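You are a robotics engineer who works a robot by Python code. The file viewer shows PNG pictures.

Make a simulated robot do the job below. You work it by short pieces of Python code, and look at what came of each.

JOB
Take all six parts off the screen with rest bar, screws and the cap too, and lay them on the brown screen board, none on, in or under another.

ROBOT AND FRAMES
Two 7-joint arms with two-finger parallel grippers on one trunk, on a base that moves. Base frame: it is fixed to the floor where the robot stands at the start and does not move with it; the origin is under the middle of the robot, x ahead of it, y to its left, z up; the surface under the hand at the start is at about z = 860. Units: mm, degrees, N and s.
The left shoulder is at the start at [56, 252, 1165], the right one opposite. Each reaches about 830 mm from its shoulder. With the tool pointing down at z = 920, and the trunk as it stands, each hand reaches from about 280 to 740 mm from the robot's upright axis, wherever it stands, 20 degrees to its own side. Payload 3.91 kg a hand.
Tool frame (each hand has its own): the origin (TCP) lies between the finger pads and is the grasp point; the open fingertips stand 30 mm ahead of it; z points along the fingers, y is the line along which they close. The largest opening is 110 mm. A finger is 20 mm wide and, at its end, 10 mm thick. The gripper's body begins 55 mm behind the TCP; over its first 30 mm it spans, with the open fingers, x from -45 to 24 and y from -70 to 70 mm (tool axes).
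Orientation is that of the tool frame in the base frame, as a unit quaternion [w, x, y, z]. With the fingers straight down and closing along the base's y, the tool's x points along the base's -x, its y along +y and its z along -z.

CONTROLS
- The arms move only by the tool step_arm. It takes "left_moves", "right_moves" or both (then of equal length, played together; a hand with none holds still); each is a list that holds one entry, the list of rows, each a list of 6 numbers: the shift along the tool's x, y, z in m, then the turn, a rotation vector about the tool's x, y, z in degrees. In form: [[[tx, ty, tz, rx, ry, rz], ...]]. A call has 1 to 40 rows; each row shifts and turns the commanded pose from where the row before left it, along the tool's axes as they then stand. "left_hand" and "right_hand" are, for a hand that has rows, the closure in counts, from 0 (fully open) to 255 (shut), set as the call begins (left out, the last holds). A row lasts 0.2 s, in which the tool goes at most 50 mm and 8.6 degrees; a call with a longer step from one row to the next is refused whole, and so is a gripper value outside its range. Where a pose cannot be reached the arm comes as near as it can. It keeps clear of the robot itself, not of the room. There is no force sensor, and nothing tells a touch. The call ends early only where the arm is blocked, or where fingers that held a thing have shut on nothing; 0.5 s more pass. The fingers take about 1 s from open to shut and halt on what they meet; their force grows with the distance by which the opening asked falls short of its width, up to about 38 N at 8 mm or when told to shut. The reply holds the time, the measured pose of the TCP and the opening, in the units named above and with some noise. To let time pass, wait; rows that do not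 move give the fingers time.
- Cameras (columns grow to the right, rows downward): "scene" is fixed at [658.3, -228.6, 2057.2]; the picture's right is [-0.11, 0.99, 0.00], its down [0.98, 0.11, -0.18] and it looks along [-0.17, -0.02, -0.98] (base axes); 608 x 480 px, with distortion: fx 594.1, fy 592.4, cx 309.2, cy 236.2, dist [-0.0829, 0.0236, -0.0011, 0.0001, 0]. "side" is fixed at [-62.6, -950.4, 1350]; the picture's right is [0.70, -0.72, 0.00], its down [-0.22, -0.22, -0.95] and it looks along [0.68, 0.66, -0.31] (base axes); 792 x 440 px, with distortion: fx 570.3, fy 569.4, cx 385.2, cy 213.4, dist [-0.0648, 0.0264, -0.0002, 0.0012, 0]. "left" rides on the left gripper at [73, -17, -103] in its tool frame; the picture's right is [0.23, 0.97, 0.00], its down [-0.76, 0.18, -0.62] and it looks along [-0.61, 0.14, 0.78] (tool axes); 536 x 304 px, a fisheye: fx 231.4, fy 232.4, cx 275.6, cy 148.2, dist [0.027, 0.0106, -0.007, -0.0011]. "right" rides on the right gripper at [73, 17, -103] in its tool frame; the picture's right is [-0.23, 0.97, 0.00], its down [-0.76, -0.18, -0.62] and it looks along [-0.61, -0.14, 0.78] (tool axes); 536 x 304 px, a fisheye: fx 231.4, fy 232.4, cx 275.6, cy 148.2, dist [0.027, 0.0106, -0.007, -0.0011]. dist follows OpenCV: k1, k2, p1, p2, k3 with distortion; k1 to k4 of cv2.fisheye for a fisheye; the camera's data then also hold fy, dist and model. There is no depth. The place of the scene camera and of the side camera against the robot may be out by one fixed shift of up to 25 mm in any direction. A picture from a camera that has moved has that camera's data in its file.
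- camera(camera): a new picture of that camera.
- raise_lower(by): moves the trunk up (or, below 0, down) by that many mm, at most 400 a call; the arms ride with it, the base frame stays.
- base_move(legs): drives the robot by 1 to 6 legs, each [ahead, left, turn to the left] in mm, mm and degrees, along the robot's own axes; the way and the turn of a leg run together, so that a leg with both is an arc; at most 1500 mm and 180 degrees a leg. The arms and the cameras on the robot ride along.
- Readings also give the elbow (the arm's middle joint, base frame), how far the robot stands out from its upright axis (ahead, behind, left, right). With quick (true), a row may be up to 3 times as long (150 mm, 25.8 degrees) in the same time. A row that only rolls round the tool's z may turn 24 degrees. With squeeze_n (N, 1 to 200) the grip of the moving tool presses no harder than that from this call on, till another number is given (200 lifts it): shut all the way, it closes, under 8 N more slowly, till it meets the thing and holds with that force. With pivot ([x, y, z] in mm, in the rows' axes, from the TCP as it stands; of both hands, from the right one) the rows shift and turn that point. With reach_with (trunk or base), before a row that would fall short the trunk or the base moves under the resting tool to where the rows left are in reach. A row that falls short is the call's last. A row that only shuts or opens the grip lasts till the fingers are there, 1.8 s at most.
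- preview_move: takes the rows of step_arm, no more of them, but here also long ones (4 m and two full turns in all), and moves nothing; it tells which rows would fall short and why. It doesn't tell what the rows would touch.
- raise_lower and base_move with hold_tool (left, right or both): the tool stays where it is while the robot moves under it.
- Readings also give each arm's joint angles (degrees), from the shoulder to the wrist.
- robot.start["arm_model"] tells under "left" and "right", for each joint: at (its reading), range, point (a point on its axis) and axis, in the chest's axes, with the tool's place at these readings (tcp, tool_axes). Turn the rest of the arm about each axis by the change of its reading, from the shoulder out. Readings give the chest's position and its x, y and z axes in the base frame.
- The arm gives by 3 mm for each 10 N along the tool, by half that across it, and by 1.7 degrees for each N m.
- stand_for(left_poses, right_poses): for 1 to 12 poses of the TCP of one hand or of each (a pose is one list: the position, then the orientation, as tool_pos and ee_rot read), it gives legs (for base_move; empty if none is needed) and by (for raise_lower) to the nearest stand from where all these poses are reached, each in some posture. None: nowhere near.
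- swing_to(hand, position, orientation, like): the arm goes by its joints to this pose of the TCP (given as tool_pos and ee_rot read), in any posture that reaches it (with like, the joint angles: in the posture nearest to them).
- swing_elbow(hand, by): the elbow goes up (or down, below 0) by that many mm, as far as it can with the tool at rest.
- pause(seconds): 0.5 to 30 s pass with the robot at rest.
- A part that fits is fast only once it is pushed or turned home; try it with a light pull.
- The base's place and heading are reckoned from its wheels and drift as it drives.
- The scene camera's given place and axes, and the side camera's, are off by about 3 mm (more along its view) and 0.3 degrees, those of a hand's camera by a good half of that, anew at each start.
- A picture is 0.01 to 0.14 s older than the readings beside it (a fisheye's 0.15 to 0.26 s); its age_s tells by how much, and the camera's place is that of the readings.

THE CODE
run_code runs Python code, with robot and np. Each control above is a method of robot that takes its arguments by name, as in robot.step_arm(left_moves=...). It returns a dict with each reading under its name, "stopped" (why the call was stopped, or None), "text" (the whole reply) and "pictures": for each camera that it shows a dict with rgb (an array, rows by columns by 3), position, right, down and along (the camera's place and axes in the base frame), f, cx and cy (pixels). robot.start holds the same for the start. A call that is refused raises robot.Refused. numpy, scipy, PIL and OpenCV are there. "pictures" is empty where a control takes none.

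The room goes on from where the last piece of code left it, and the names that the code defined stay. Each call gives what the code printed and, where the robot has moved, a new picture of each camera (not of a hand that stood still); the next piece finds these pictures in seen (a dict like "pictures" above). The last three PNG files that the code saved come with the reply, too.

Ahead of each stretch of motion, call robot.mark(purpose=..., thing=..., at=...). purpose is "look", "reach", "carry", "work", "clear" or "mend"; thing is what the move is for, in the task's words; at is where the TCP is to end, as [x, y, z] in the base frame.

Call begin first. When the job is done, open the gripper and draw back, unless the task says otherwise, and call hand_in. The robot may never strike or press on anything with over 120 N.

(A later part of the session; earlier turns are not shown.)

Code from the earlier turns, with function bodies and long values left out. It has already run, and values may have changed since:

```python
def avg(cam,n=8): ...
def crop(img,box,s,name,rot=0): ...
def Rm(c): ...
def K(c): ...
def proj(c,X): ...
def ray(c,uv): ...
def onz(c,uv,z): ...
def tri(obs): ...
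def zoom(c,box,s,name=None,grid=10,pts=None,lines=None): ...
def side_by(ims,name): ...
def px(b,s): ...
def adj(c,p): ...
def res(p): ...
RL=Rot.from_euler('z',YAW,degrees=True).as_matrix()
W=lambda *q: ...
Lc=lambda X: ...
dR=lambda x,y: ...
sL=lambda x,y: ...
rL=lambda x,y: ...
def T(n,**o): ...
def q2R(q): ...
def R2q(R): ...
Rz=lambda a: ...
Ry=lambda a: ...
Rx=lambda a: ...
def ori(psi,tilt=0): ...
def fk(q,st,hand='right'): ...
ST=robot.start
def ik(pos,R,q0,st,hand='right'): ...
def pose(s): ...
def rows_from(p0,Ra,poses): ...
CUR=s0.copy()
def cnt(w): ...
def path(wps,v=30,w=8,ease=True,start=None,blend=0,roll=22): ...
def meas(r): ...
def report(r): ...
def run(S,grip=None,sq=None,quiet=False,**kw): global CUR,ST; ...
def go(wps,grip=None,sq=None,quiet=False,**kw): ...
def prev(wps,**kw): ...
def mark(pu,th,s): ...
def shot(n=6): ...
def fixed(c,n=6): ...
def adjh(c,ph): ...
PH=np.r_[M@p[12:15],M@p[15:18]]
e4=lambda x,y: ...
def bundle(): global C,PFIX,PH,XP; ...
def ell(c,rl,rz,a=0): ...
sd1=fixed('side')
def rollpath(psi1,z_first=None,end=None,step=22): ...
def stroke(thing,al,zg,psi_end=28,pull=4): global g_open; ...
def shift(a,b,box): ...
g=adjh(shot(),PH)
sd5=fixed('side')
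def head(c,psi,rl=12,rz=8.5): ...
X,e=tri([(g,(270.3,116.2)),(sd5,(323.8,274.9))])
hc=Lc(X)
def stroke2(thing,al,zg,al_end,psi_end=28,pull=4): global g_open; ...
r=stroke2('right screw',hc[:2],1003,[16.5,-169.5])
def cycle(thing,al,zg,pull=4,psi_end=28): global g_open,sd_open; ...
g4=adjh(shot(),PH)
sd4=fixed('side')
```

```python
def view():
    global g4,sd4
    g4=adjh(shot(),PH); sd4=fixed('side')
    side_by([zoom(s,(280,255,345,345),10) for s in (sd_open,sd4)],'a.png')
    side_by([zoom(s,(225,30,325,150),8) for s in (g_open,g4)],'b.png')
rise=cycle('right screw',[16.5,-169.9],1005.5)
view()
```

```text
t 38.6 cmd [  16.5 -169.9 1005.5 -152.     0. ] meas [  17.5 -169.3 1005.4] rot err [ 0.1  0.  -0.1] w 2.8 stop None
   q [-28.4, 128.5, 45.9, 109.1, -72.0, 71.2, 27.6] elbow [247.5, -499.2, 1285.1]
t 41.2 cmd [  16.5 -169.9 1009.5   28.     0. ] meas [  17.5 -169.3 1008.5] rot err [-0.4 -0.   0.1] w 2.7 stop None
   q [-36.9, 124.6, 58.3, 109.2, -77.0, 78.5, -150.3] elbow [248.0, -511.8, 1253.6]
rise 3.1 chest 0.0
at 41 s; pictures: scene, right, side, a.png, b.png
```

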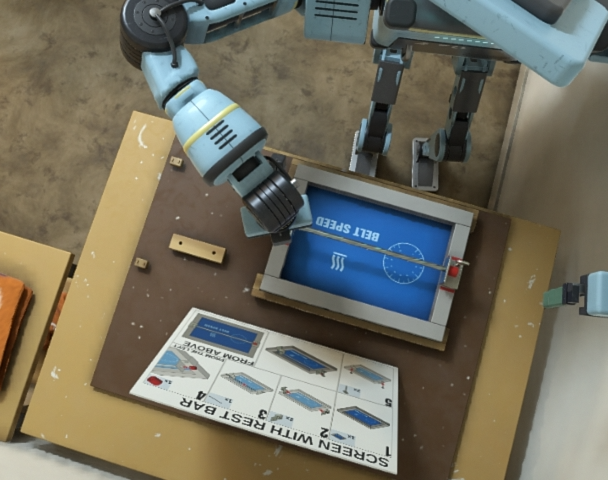

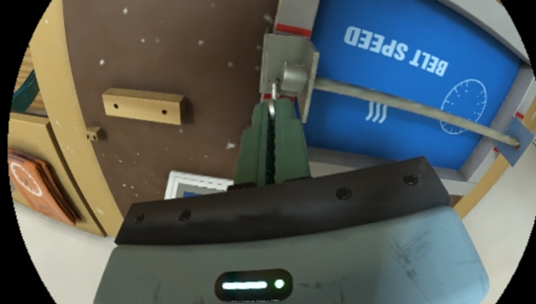

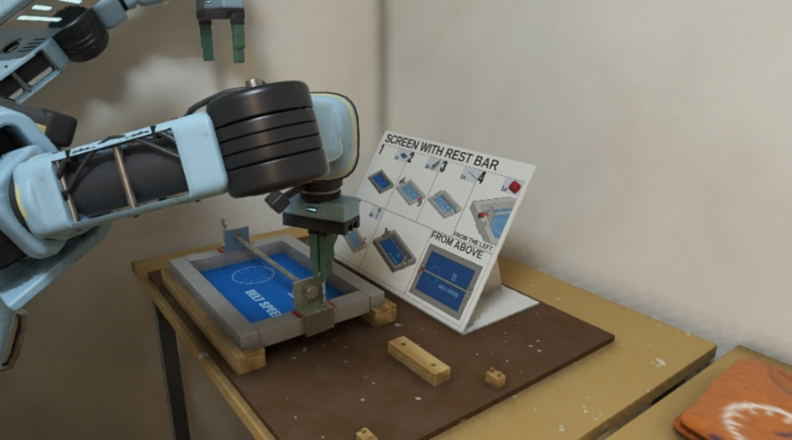

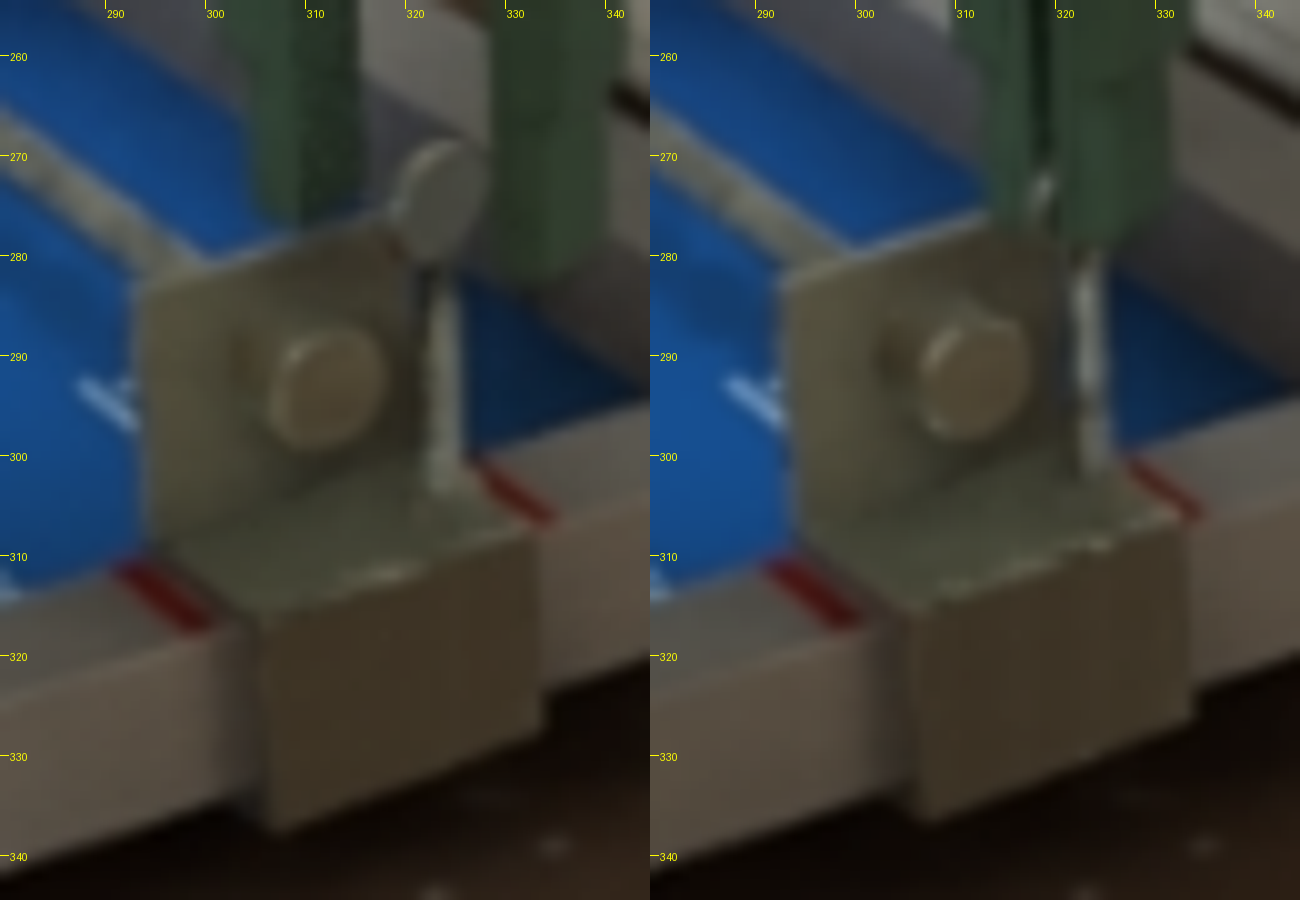

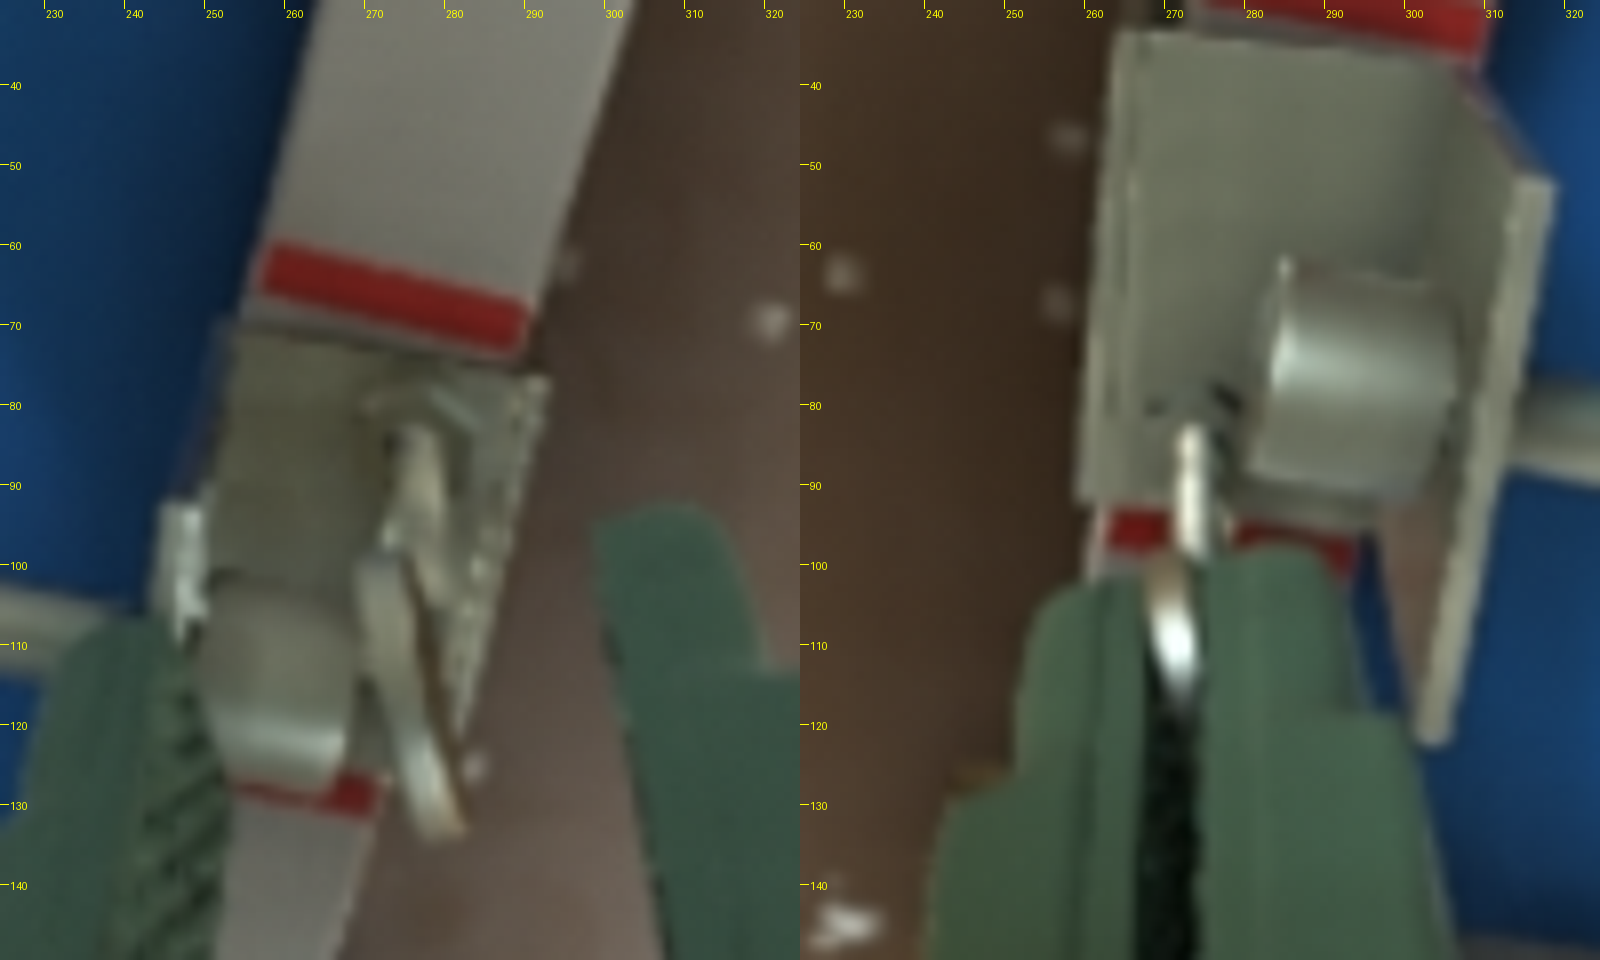

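```python
rise=cycle('right screw',[16.3,-169.9],1006)
view()
```

```text
t 45.0 cmd [  16.3 -169.9 1006.  -152.     0. ] meas [  16.7 -169.6 1005.7] rot err [ 0.1  0.  -0.2] w 2.8 stop None
   q [-28.3, 128.5, 45.9, 109.1, -71.9, 71.4, 27.6] elbow [242.4, -500.4, 1286.4]
t 47.6 cmd [  16.3 -169.9 1010.    28.     0. ] meas [  18.1 -169.1 1008.8] rot err [-0.2 -0.2  0.2] w 2.8 stop None
   q [-37.1, 124.4, 58.7, 109.3, -77.3, 78.8, -150.4] elbow [247.4, -510.5, 1254.0]
rise 3.1 chest -0.2
at 48 s; pictures: scene, side, a.png, b.png
```

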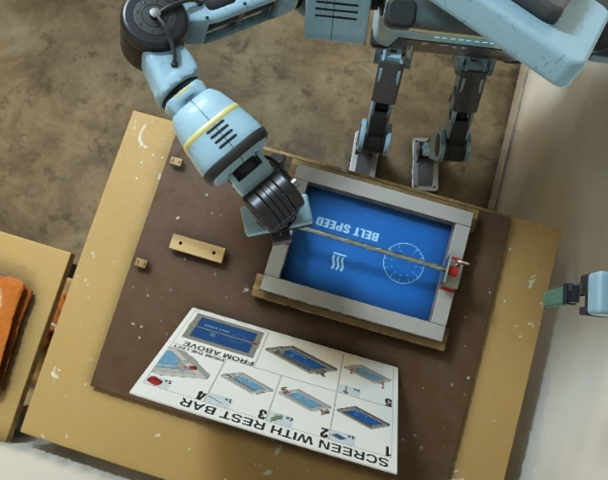

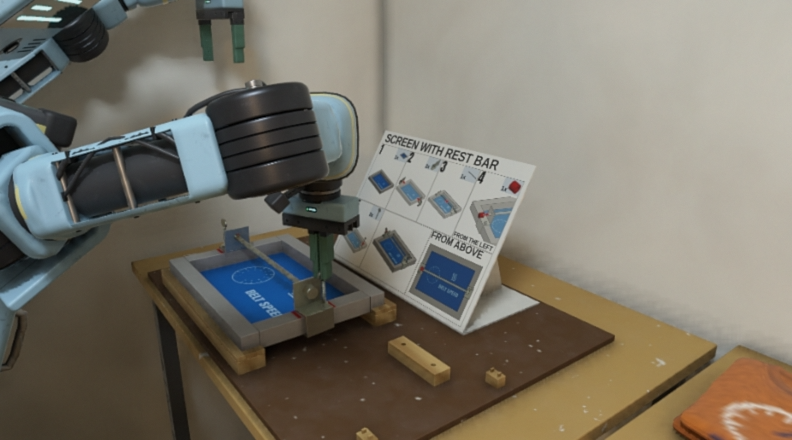

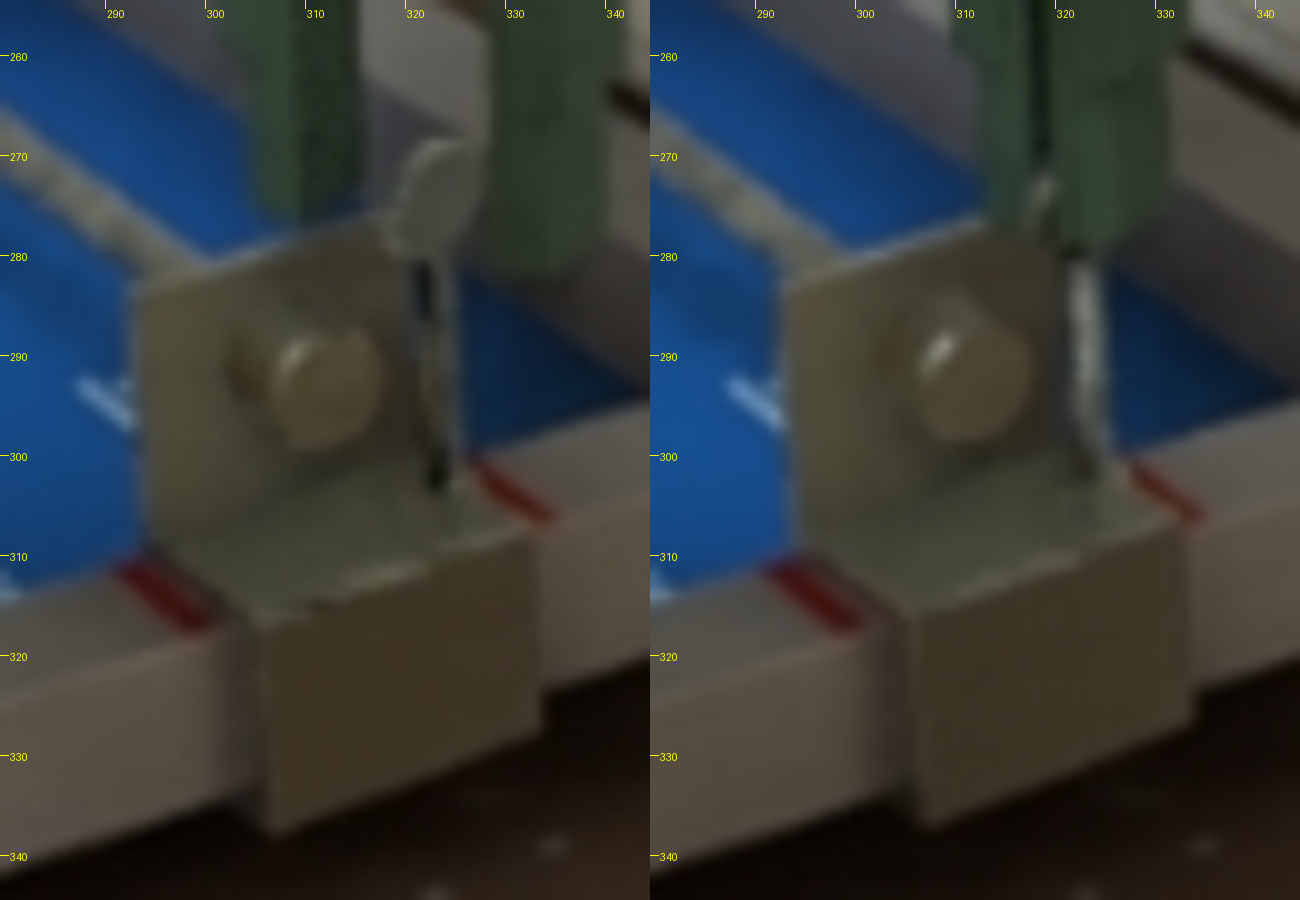

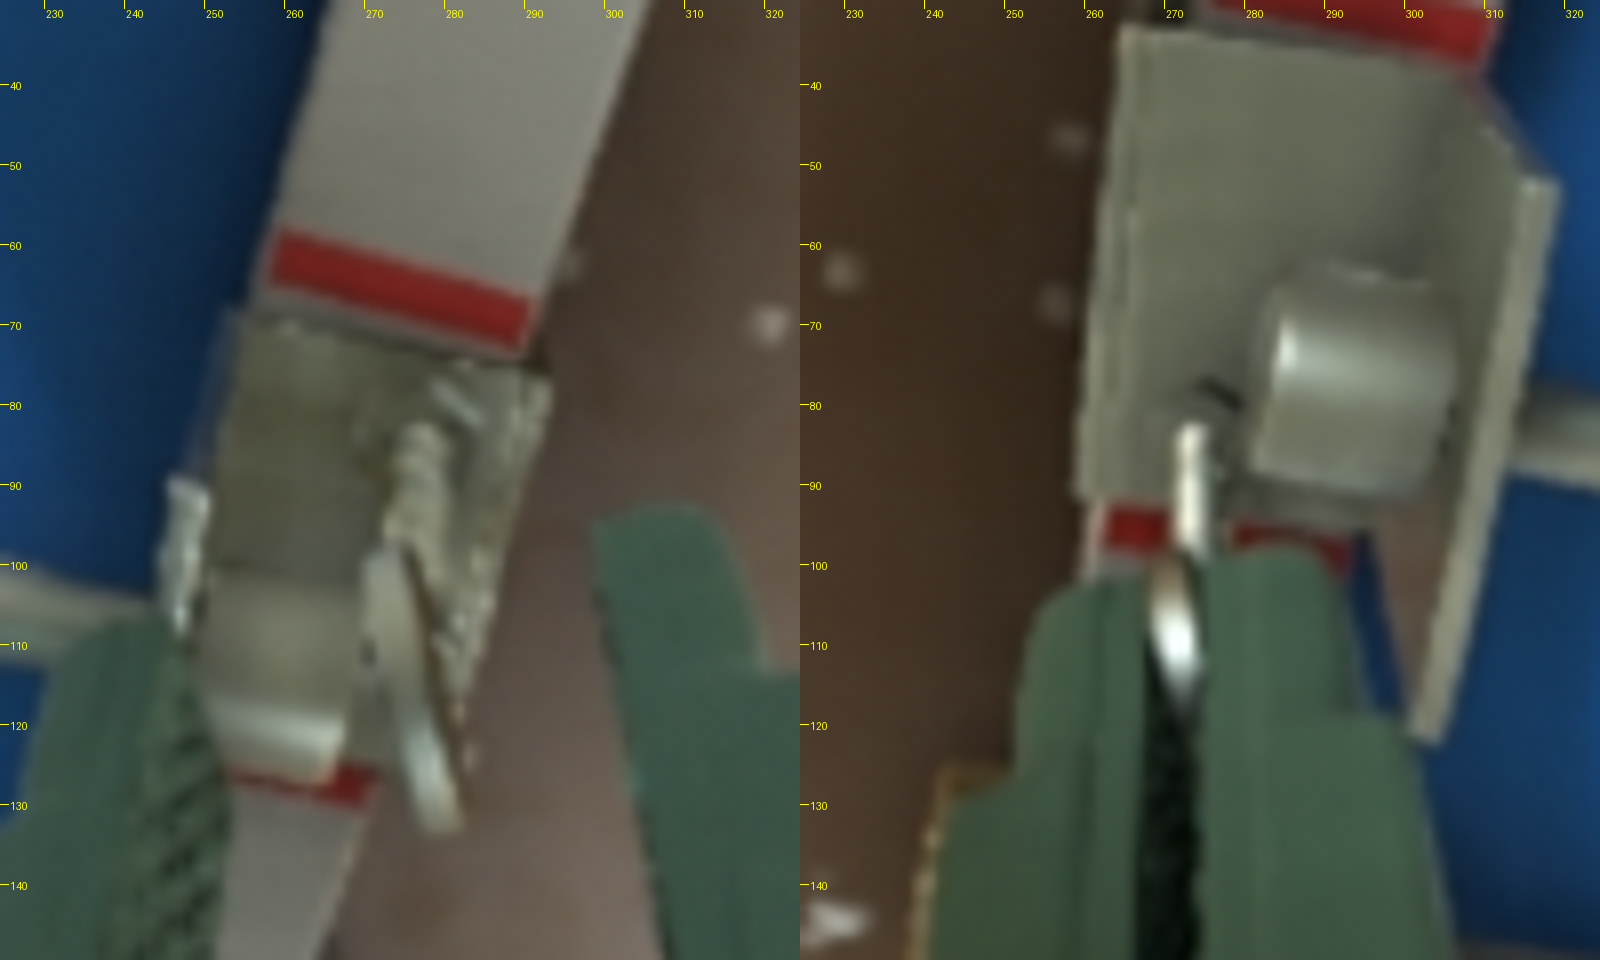

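```python
HIST=[(1018,g_open,sd_open)]
rise=cycle('right screw',[16.0,-169.9],1006.5)
HIST.append((1198,g_open,sd_open))
view()
```

```text
t 51.1 cmd [  16.  -169.9 1006.5 -152.     0. ] meas [  16.6 -170.  1006.1] rot err [ 0.1  0.1 -0.2] w 2.8 stop None
   q [-27.9, 128.8, 45.3, 109.1, -71.6, 71.1, 27.5] elbow [246.2, -498.5, 1288.2]
t 53.7 cmd [  16.  -169.9 1010.5   28.     0. ] meas [  16.7 -170.2 1008.8] rot err [-0.2 -0.2 -0.1] w 2.8 stop None
   q [-37.4, 124.2, 59.1, 109.3, -77.5, 79.0, -150.0] elbow [246.0, -511.8, 1253.5]
rise 2.7 chest 1.1
at 54 s; pictures: scene, side, a.png, b.png
```

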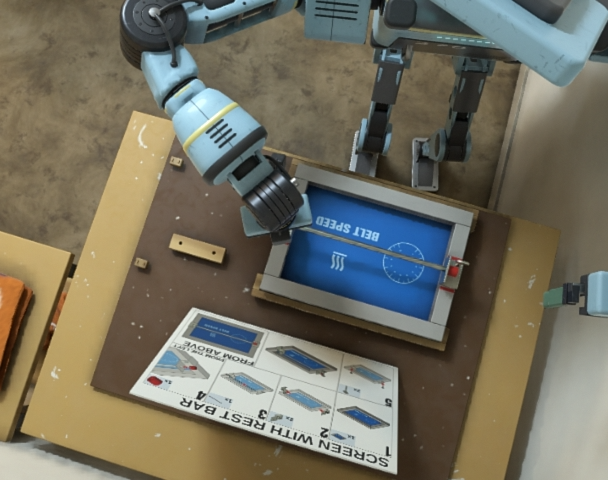

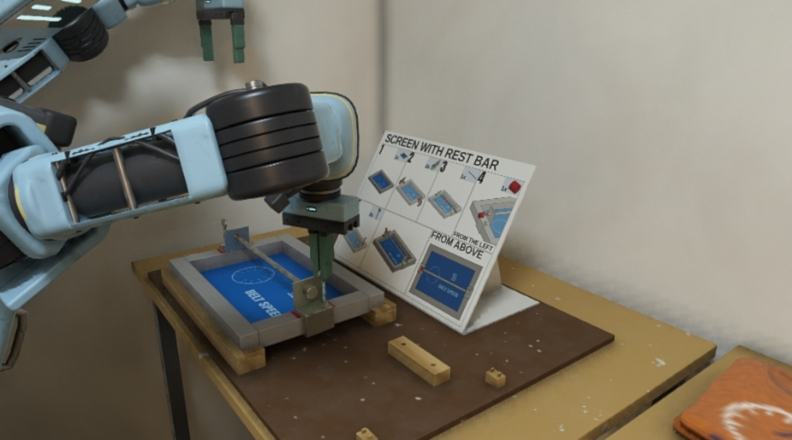

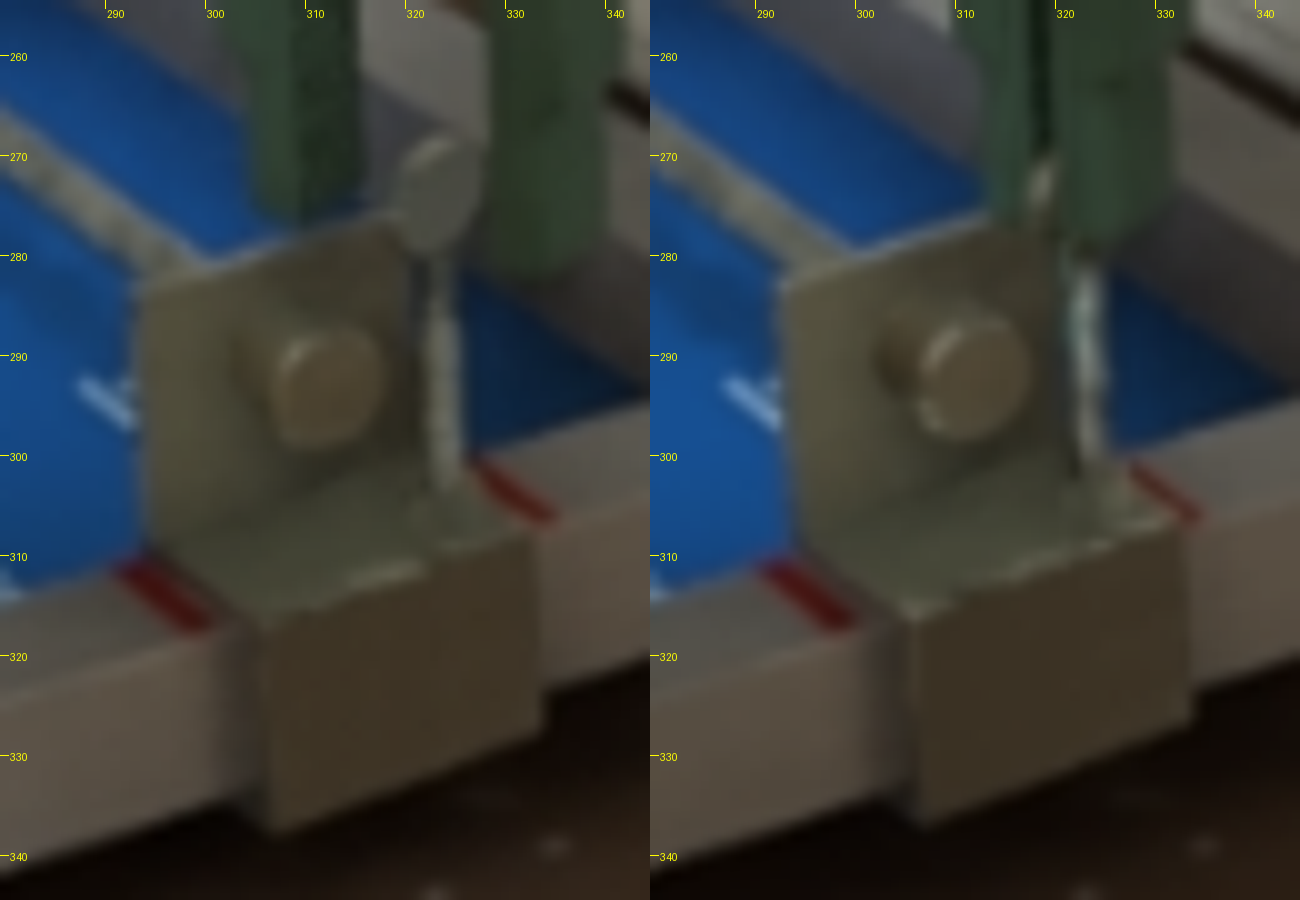

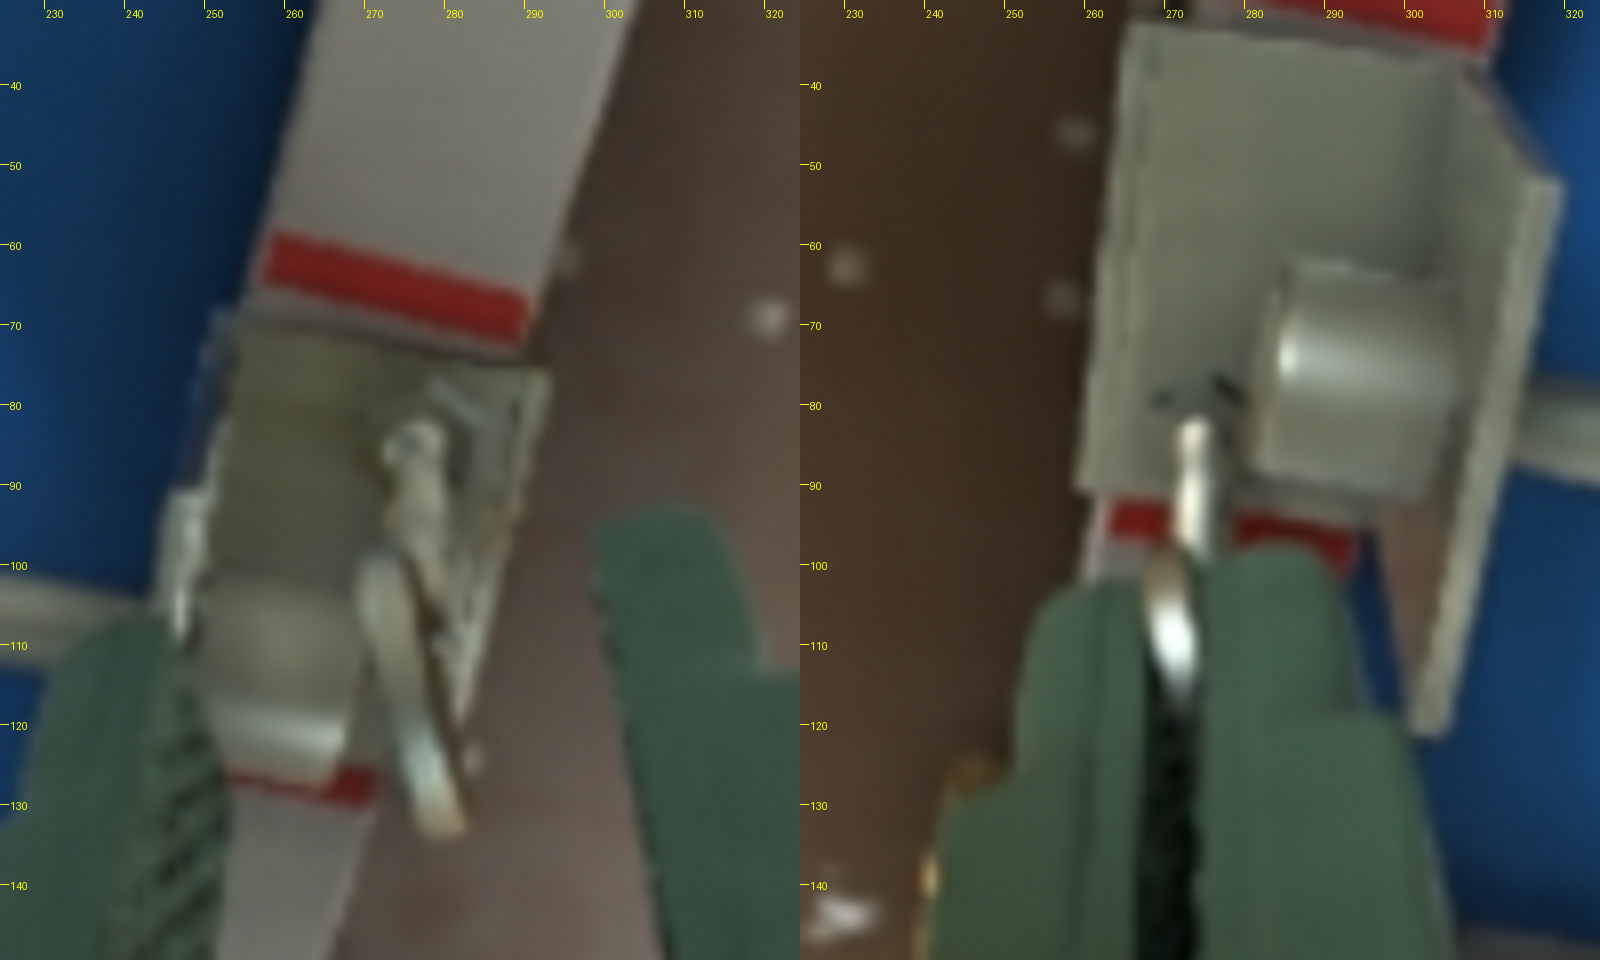

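```python
rise=cycle('right screw',[16.0,-169.9],1007)
HIST.append((1378,g_open,sd_open))
view()
```

```text
t 57.6 cmd [  16.  -169.9 1007.  -152.     0. ] meas [  16.  -170.5 1006.7] rot err [-0.1 -0.1 -0.2] w 2.9 stop None
   q [-27.9, 128.7, 45.4, 109.3, -71.8, 71.1, 27.7] elbow [245.8, -495.4, 1288.8]
t 60.2 cmd [  16.  -169.9 1011.    28.     0. ] meas [  16.1 -169.9 1011.1] rot err [ 0.1 -0.2  0.1] w 2.8 stop None
   q [-37.1, 124.2, 58.7, 109.3, -77.0, 78.6, -150.5] elbow [248.7, -512.1, 1256.2]
rise 4.4 chest 1.3
at 60 s; pictures: scene, side, a.png, b.png
```

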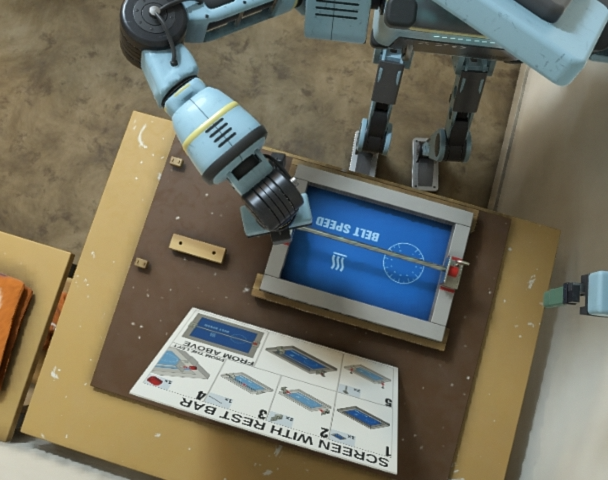

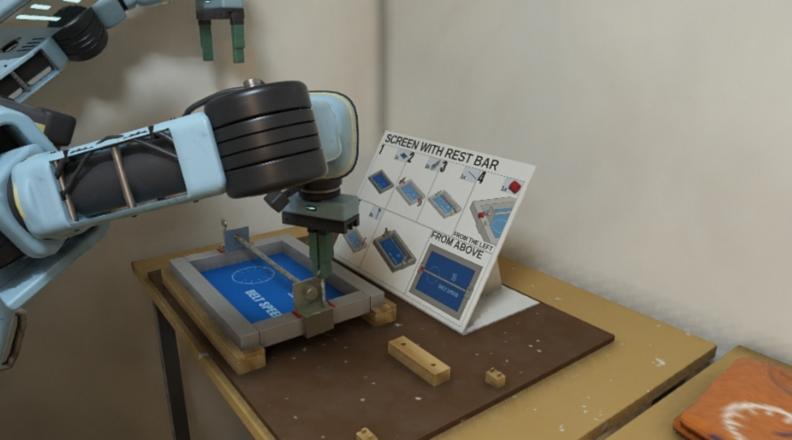

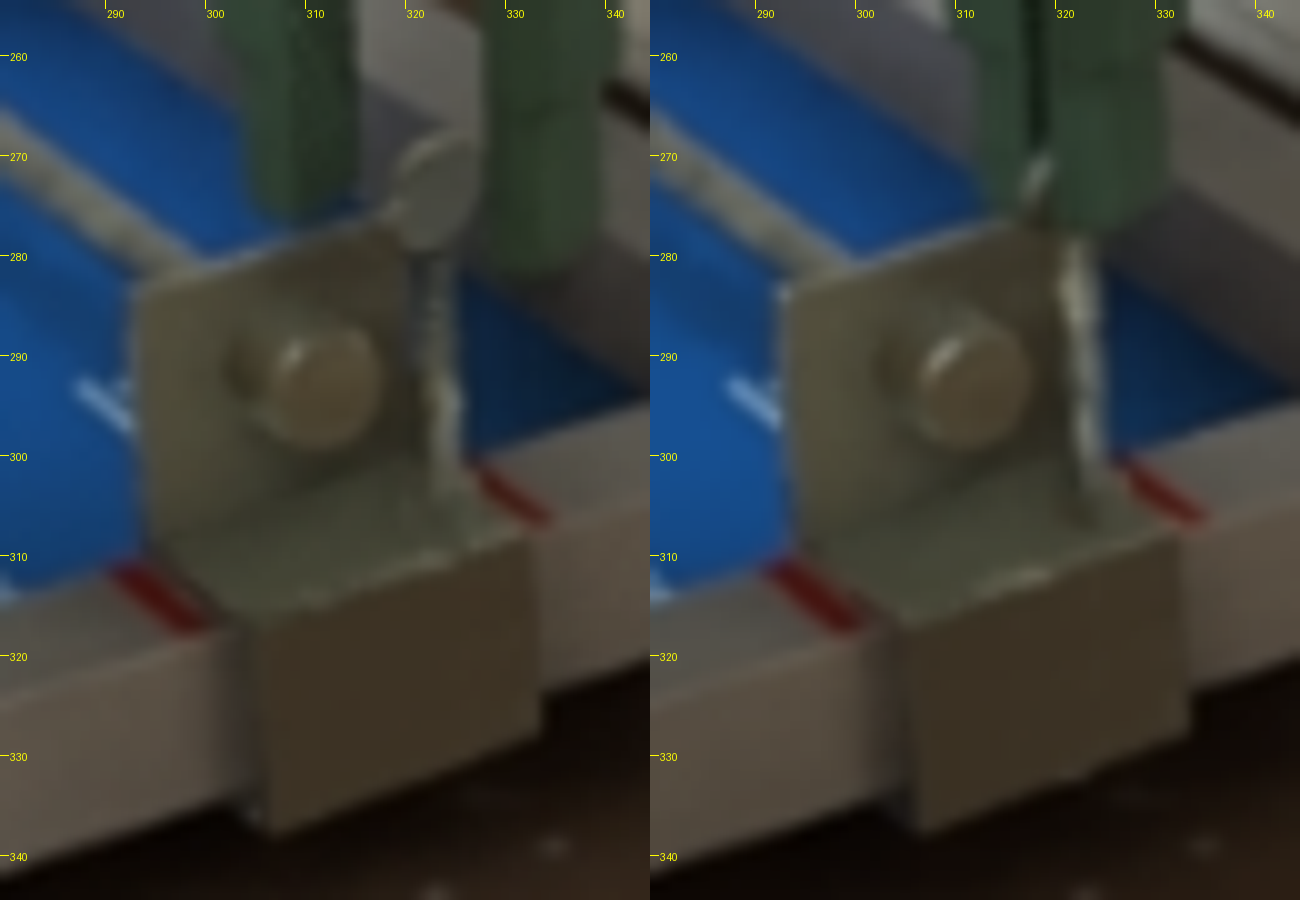

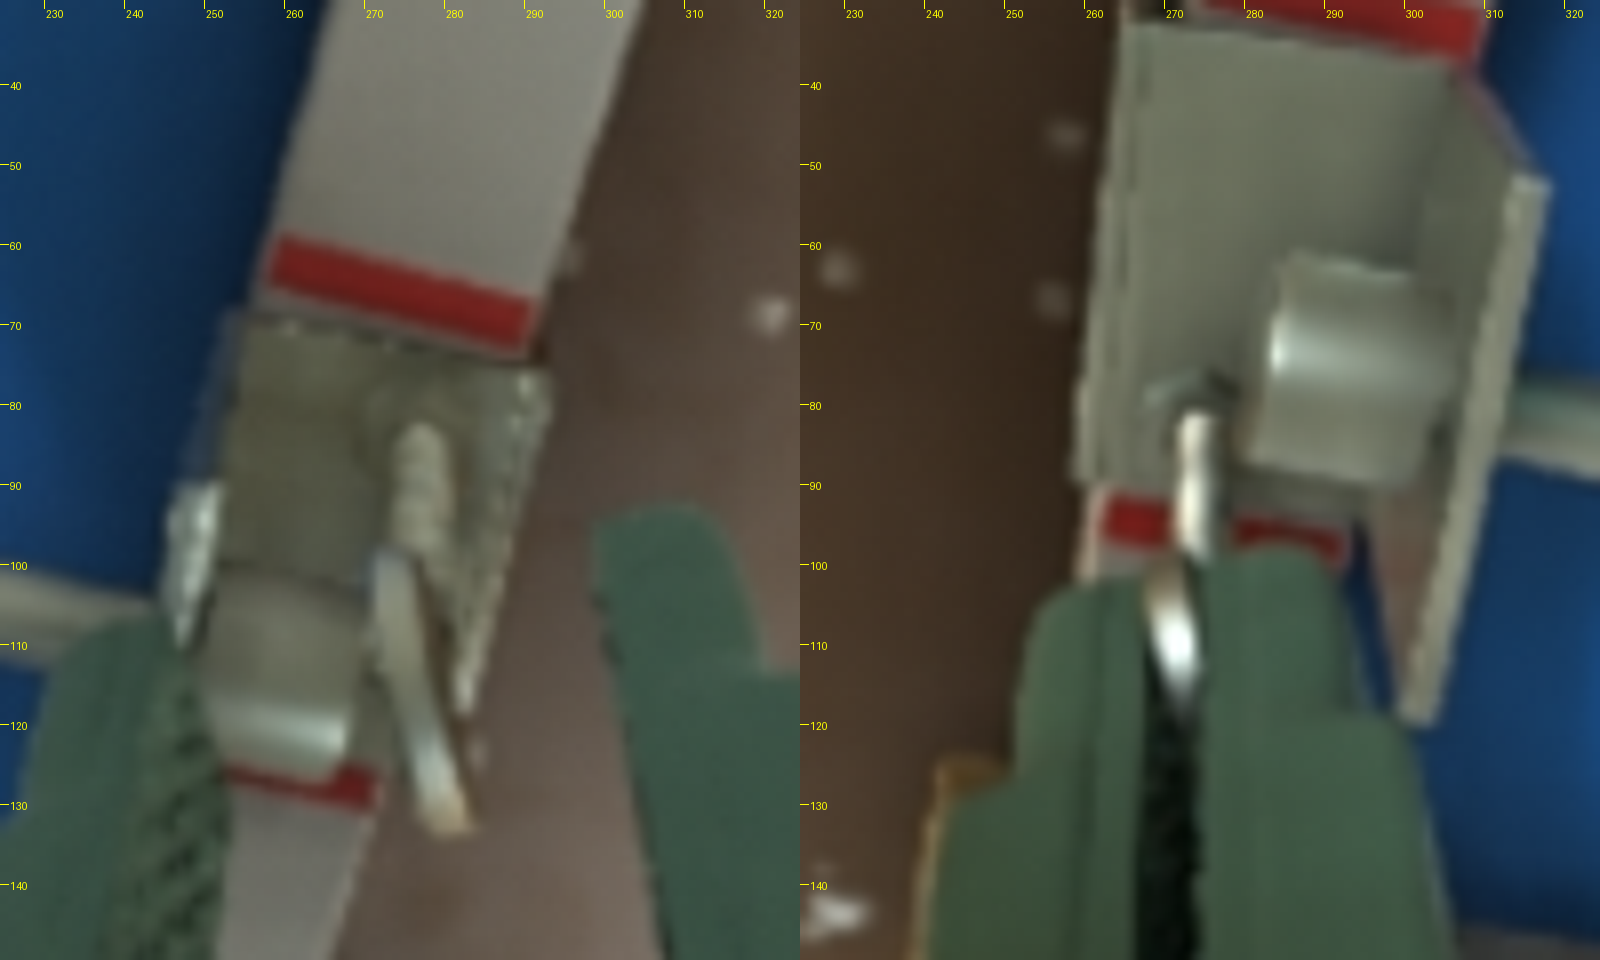

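```python
mark('carry','right screw',[-80,-295,908])
r=go([[16,-169.9,1040,28,0]],v=10)
g4=adjh(shot(),PH); sd4=fixed('side')
pm=np.array(r['right_tool_pos'])
side_by([zoom(sd4,(280,235,345,345),10,pts=[pm-[0,0,d] for d in (30,70,80,90)]),zoom(g4,(225,30,325,150),8)],'a.png')
def tcp_for(tip,psi,tilt,d): return np.r_[np.array(tip)-d*(RL.T@ori(psi,tilt))[:,2],psi,tilt]
for t in (62,-62): print(t,RL.T@ori(-90,t))
```

```text
t 61.3 cmd [  16.  -169.9 1040.    28.     0. ] meas [  16.1 -170.2 1039.6] rot err [ 0.3 -0.1 -0.1] w 2.8 stop None
   q [-34.9, 124.0, 61.3, 108.5, -74.6, 82.7, -150.9] elbow [240.5, -514.4, 1258.9]
62 [[-0.   1.  -0. ]
 [ 0.5  0.   0.9]
 [ 0.9  0.  -0.5]]
-62 [[-0.   1.   0. ]
 [ 0.5  0.  -0.9]
 [-0.9  0.  -0.5]]
at 61 s; pictures: scene, right, side, a.png
```

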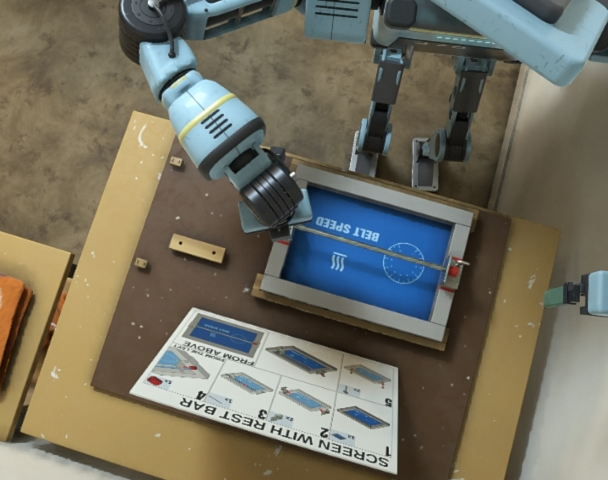

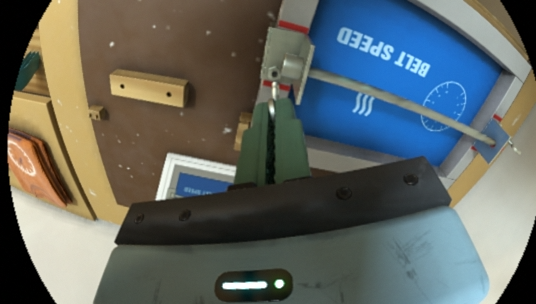

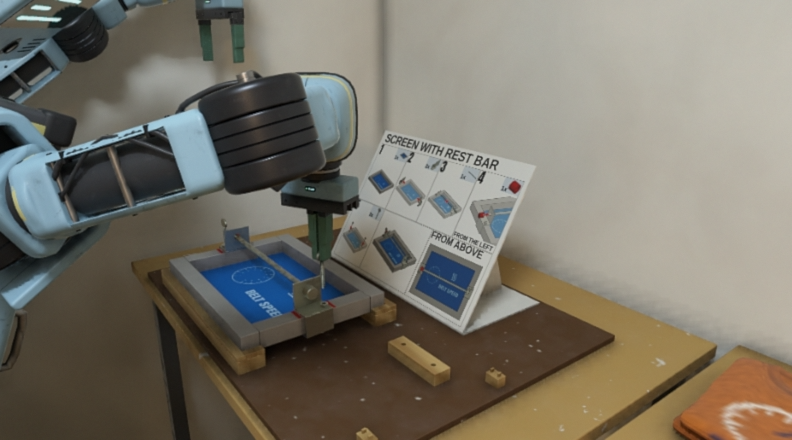

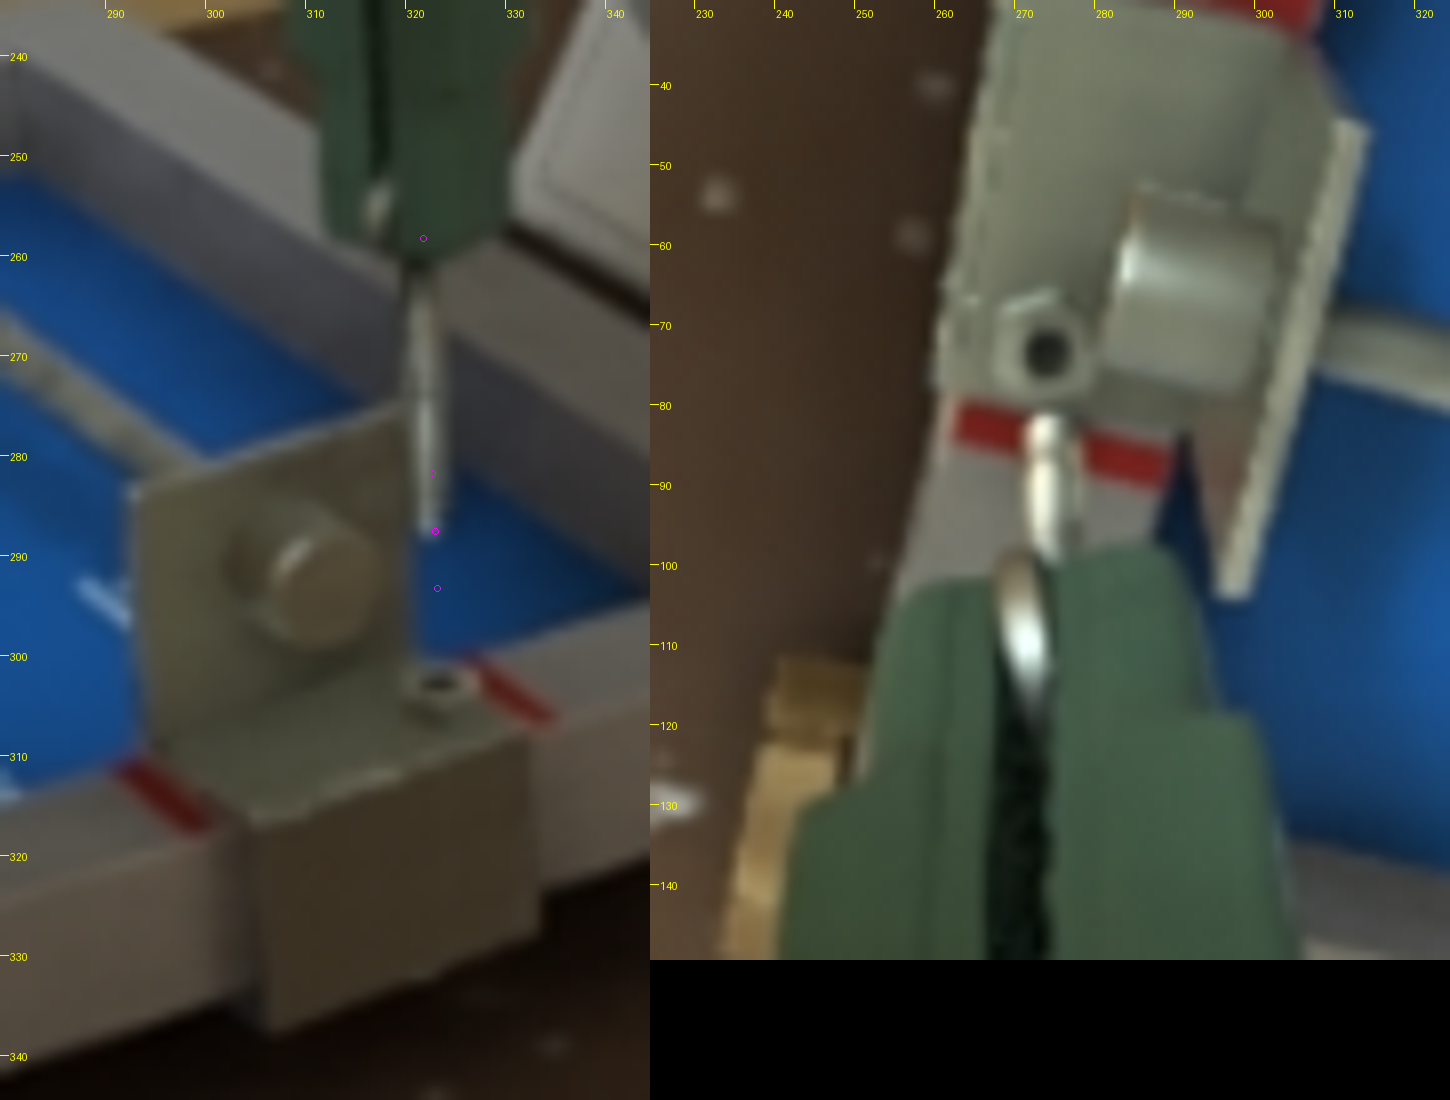

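```python
def tip_of(s,d): return np.r_[np.array(s[:3])+d*(RL.T@ori(s[3],s[4]))[:,2],s[3],s[4]]
def tippath(wps,d,start=None,**kw):
    st=CUR if start is None else start
    return [tcp_for(s[:3],s[3],s[4],d) for s in path(wps,start=tip_of(st,d),**kw)]
def check(S,every=4):
    rows=np.array(rows_from(*pose(CUR),[pose(s) for s in S]))
    print(len(S),'rows; max',np.linalg.norm(rows[:,:3],axis=1).max()*1000,np.linalg.norm(rows[:,3:],axis=1).max())
    q=np.array(ST['right_joint angles'])
    for i,s in enumerate(S):
        q,e=ik(*pose(s),q,ST); P=fk(q,ST)[2]
        if i%every==0 or i==len(S)-1: print(s,'q',q,round(e,1),'elb',Lc(P[3]),'wr',Lc(P[5]))
    print(robot.preview_move(right_moves=[rows[:40].tolist()])['text'])
S=tippath([[0,-215,964,0,10],[-75,-230,905,-85,58],[-80,-230,886,-90,60]],80,blend=1.5,v=20,w=7.8)
check(S)
```

```text
19 rows; max 18.009679653224012 7.500074642133192
[  15.6 -174.9 1040.5   24.5    1.3] q [ -34.8  124.    61.   107.4  -73.8   84.  -148.7] 0.0 elb [-176.4 -409.8 1260.4] wr [  19.5 -173.2 1230.4]
[  13.5 -214.5 1038.6   -3.4   12.2] q [ -35.9  122.3   59.4   99.   -65.9   91.4 -131.1] 0.0 elb [-180.  -416.6 1252.3] wr [  53.7 -216.9 1224.3]
[   5.1 -238.  1014.9  -29.6   26.7] q [ -41.2  118.6   58.7   90.8  -54.4   92.8 -116.8] 0.0 elb [-186.8 -430.6 1227.4] wr [  79.4 -280.4 1184.5]
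[ -19.4 -268.6  985.2  -55.8   41.5] q [ -45.9  106.6   58.1   90.4  -43.5   86.9 -105.4] 0.0 elb [-234.2 -470.8 1191.3] wr [  51.4 -372.8 1127.5]
[ -62.3 -294.7  949.   -81.5   55.9] q [ -49.9   88.7   55.4   98.4  -34.3   72.7 -100.6] 0.0 elb [-326.1 -508.6 1153.3] wr [ -39.2 -450.3 1055.6]
[ -80.  -299.3  926.   -90.    60. ] q [ -51.9   82.9   52.3  101.7  -30.7   65.4 -103. ] 0.0 elb [-359.1 -514.2 1143. ] wr [ -80.1 -463.9 1020.9]
every row is in reach
at 61 s; pictures: scene, side
```

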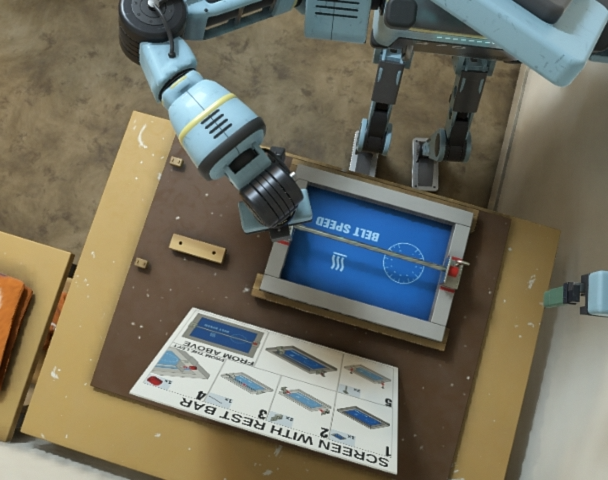

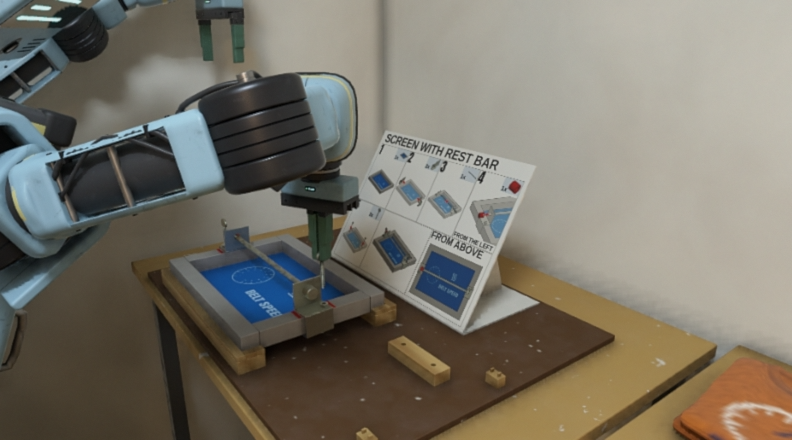

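```python
S+= [tcp_for([-80,-230,z],-90,60,80) for z in (880,875,871.5)]
mark('carry','right screw',S[-1])
r=run(S)
g4=adjh(shot(),PH); sd4=fixed('side')
side_by([zoom(sd4,(250,260,430,420),5),zoom(g4,(225,30,325,150),6)],'a.png')
```

```text
t 66.0 cmd [ -80.  -299.3  911.5  -90.    60. ] meas [ -79.8 -298.2  913.1] rot err [ 0.5 -0.3 -0.1] w 2.8 stop None
   q [-47.1, 83.6, 45.2, 100.7, -29.5, 64.2, -105.7] elbow [46.8, -583.0, 1142.0]
at 66 s; pictures: scene, right, side, a.png
```

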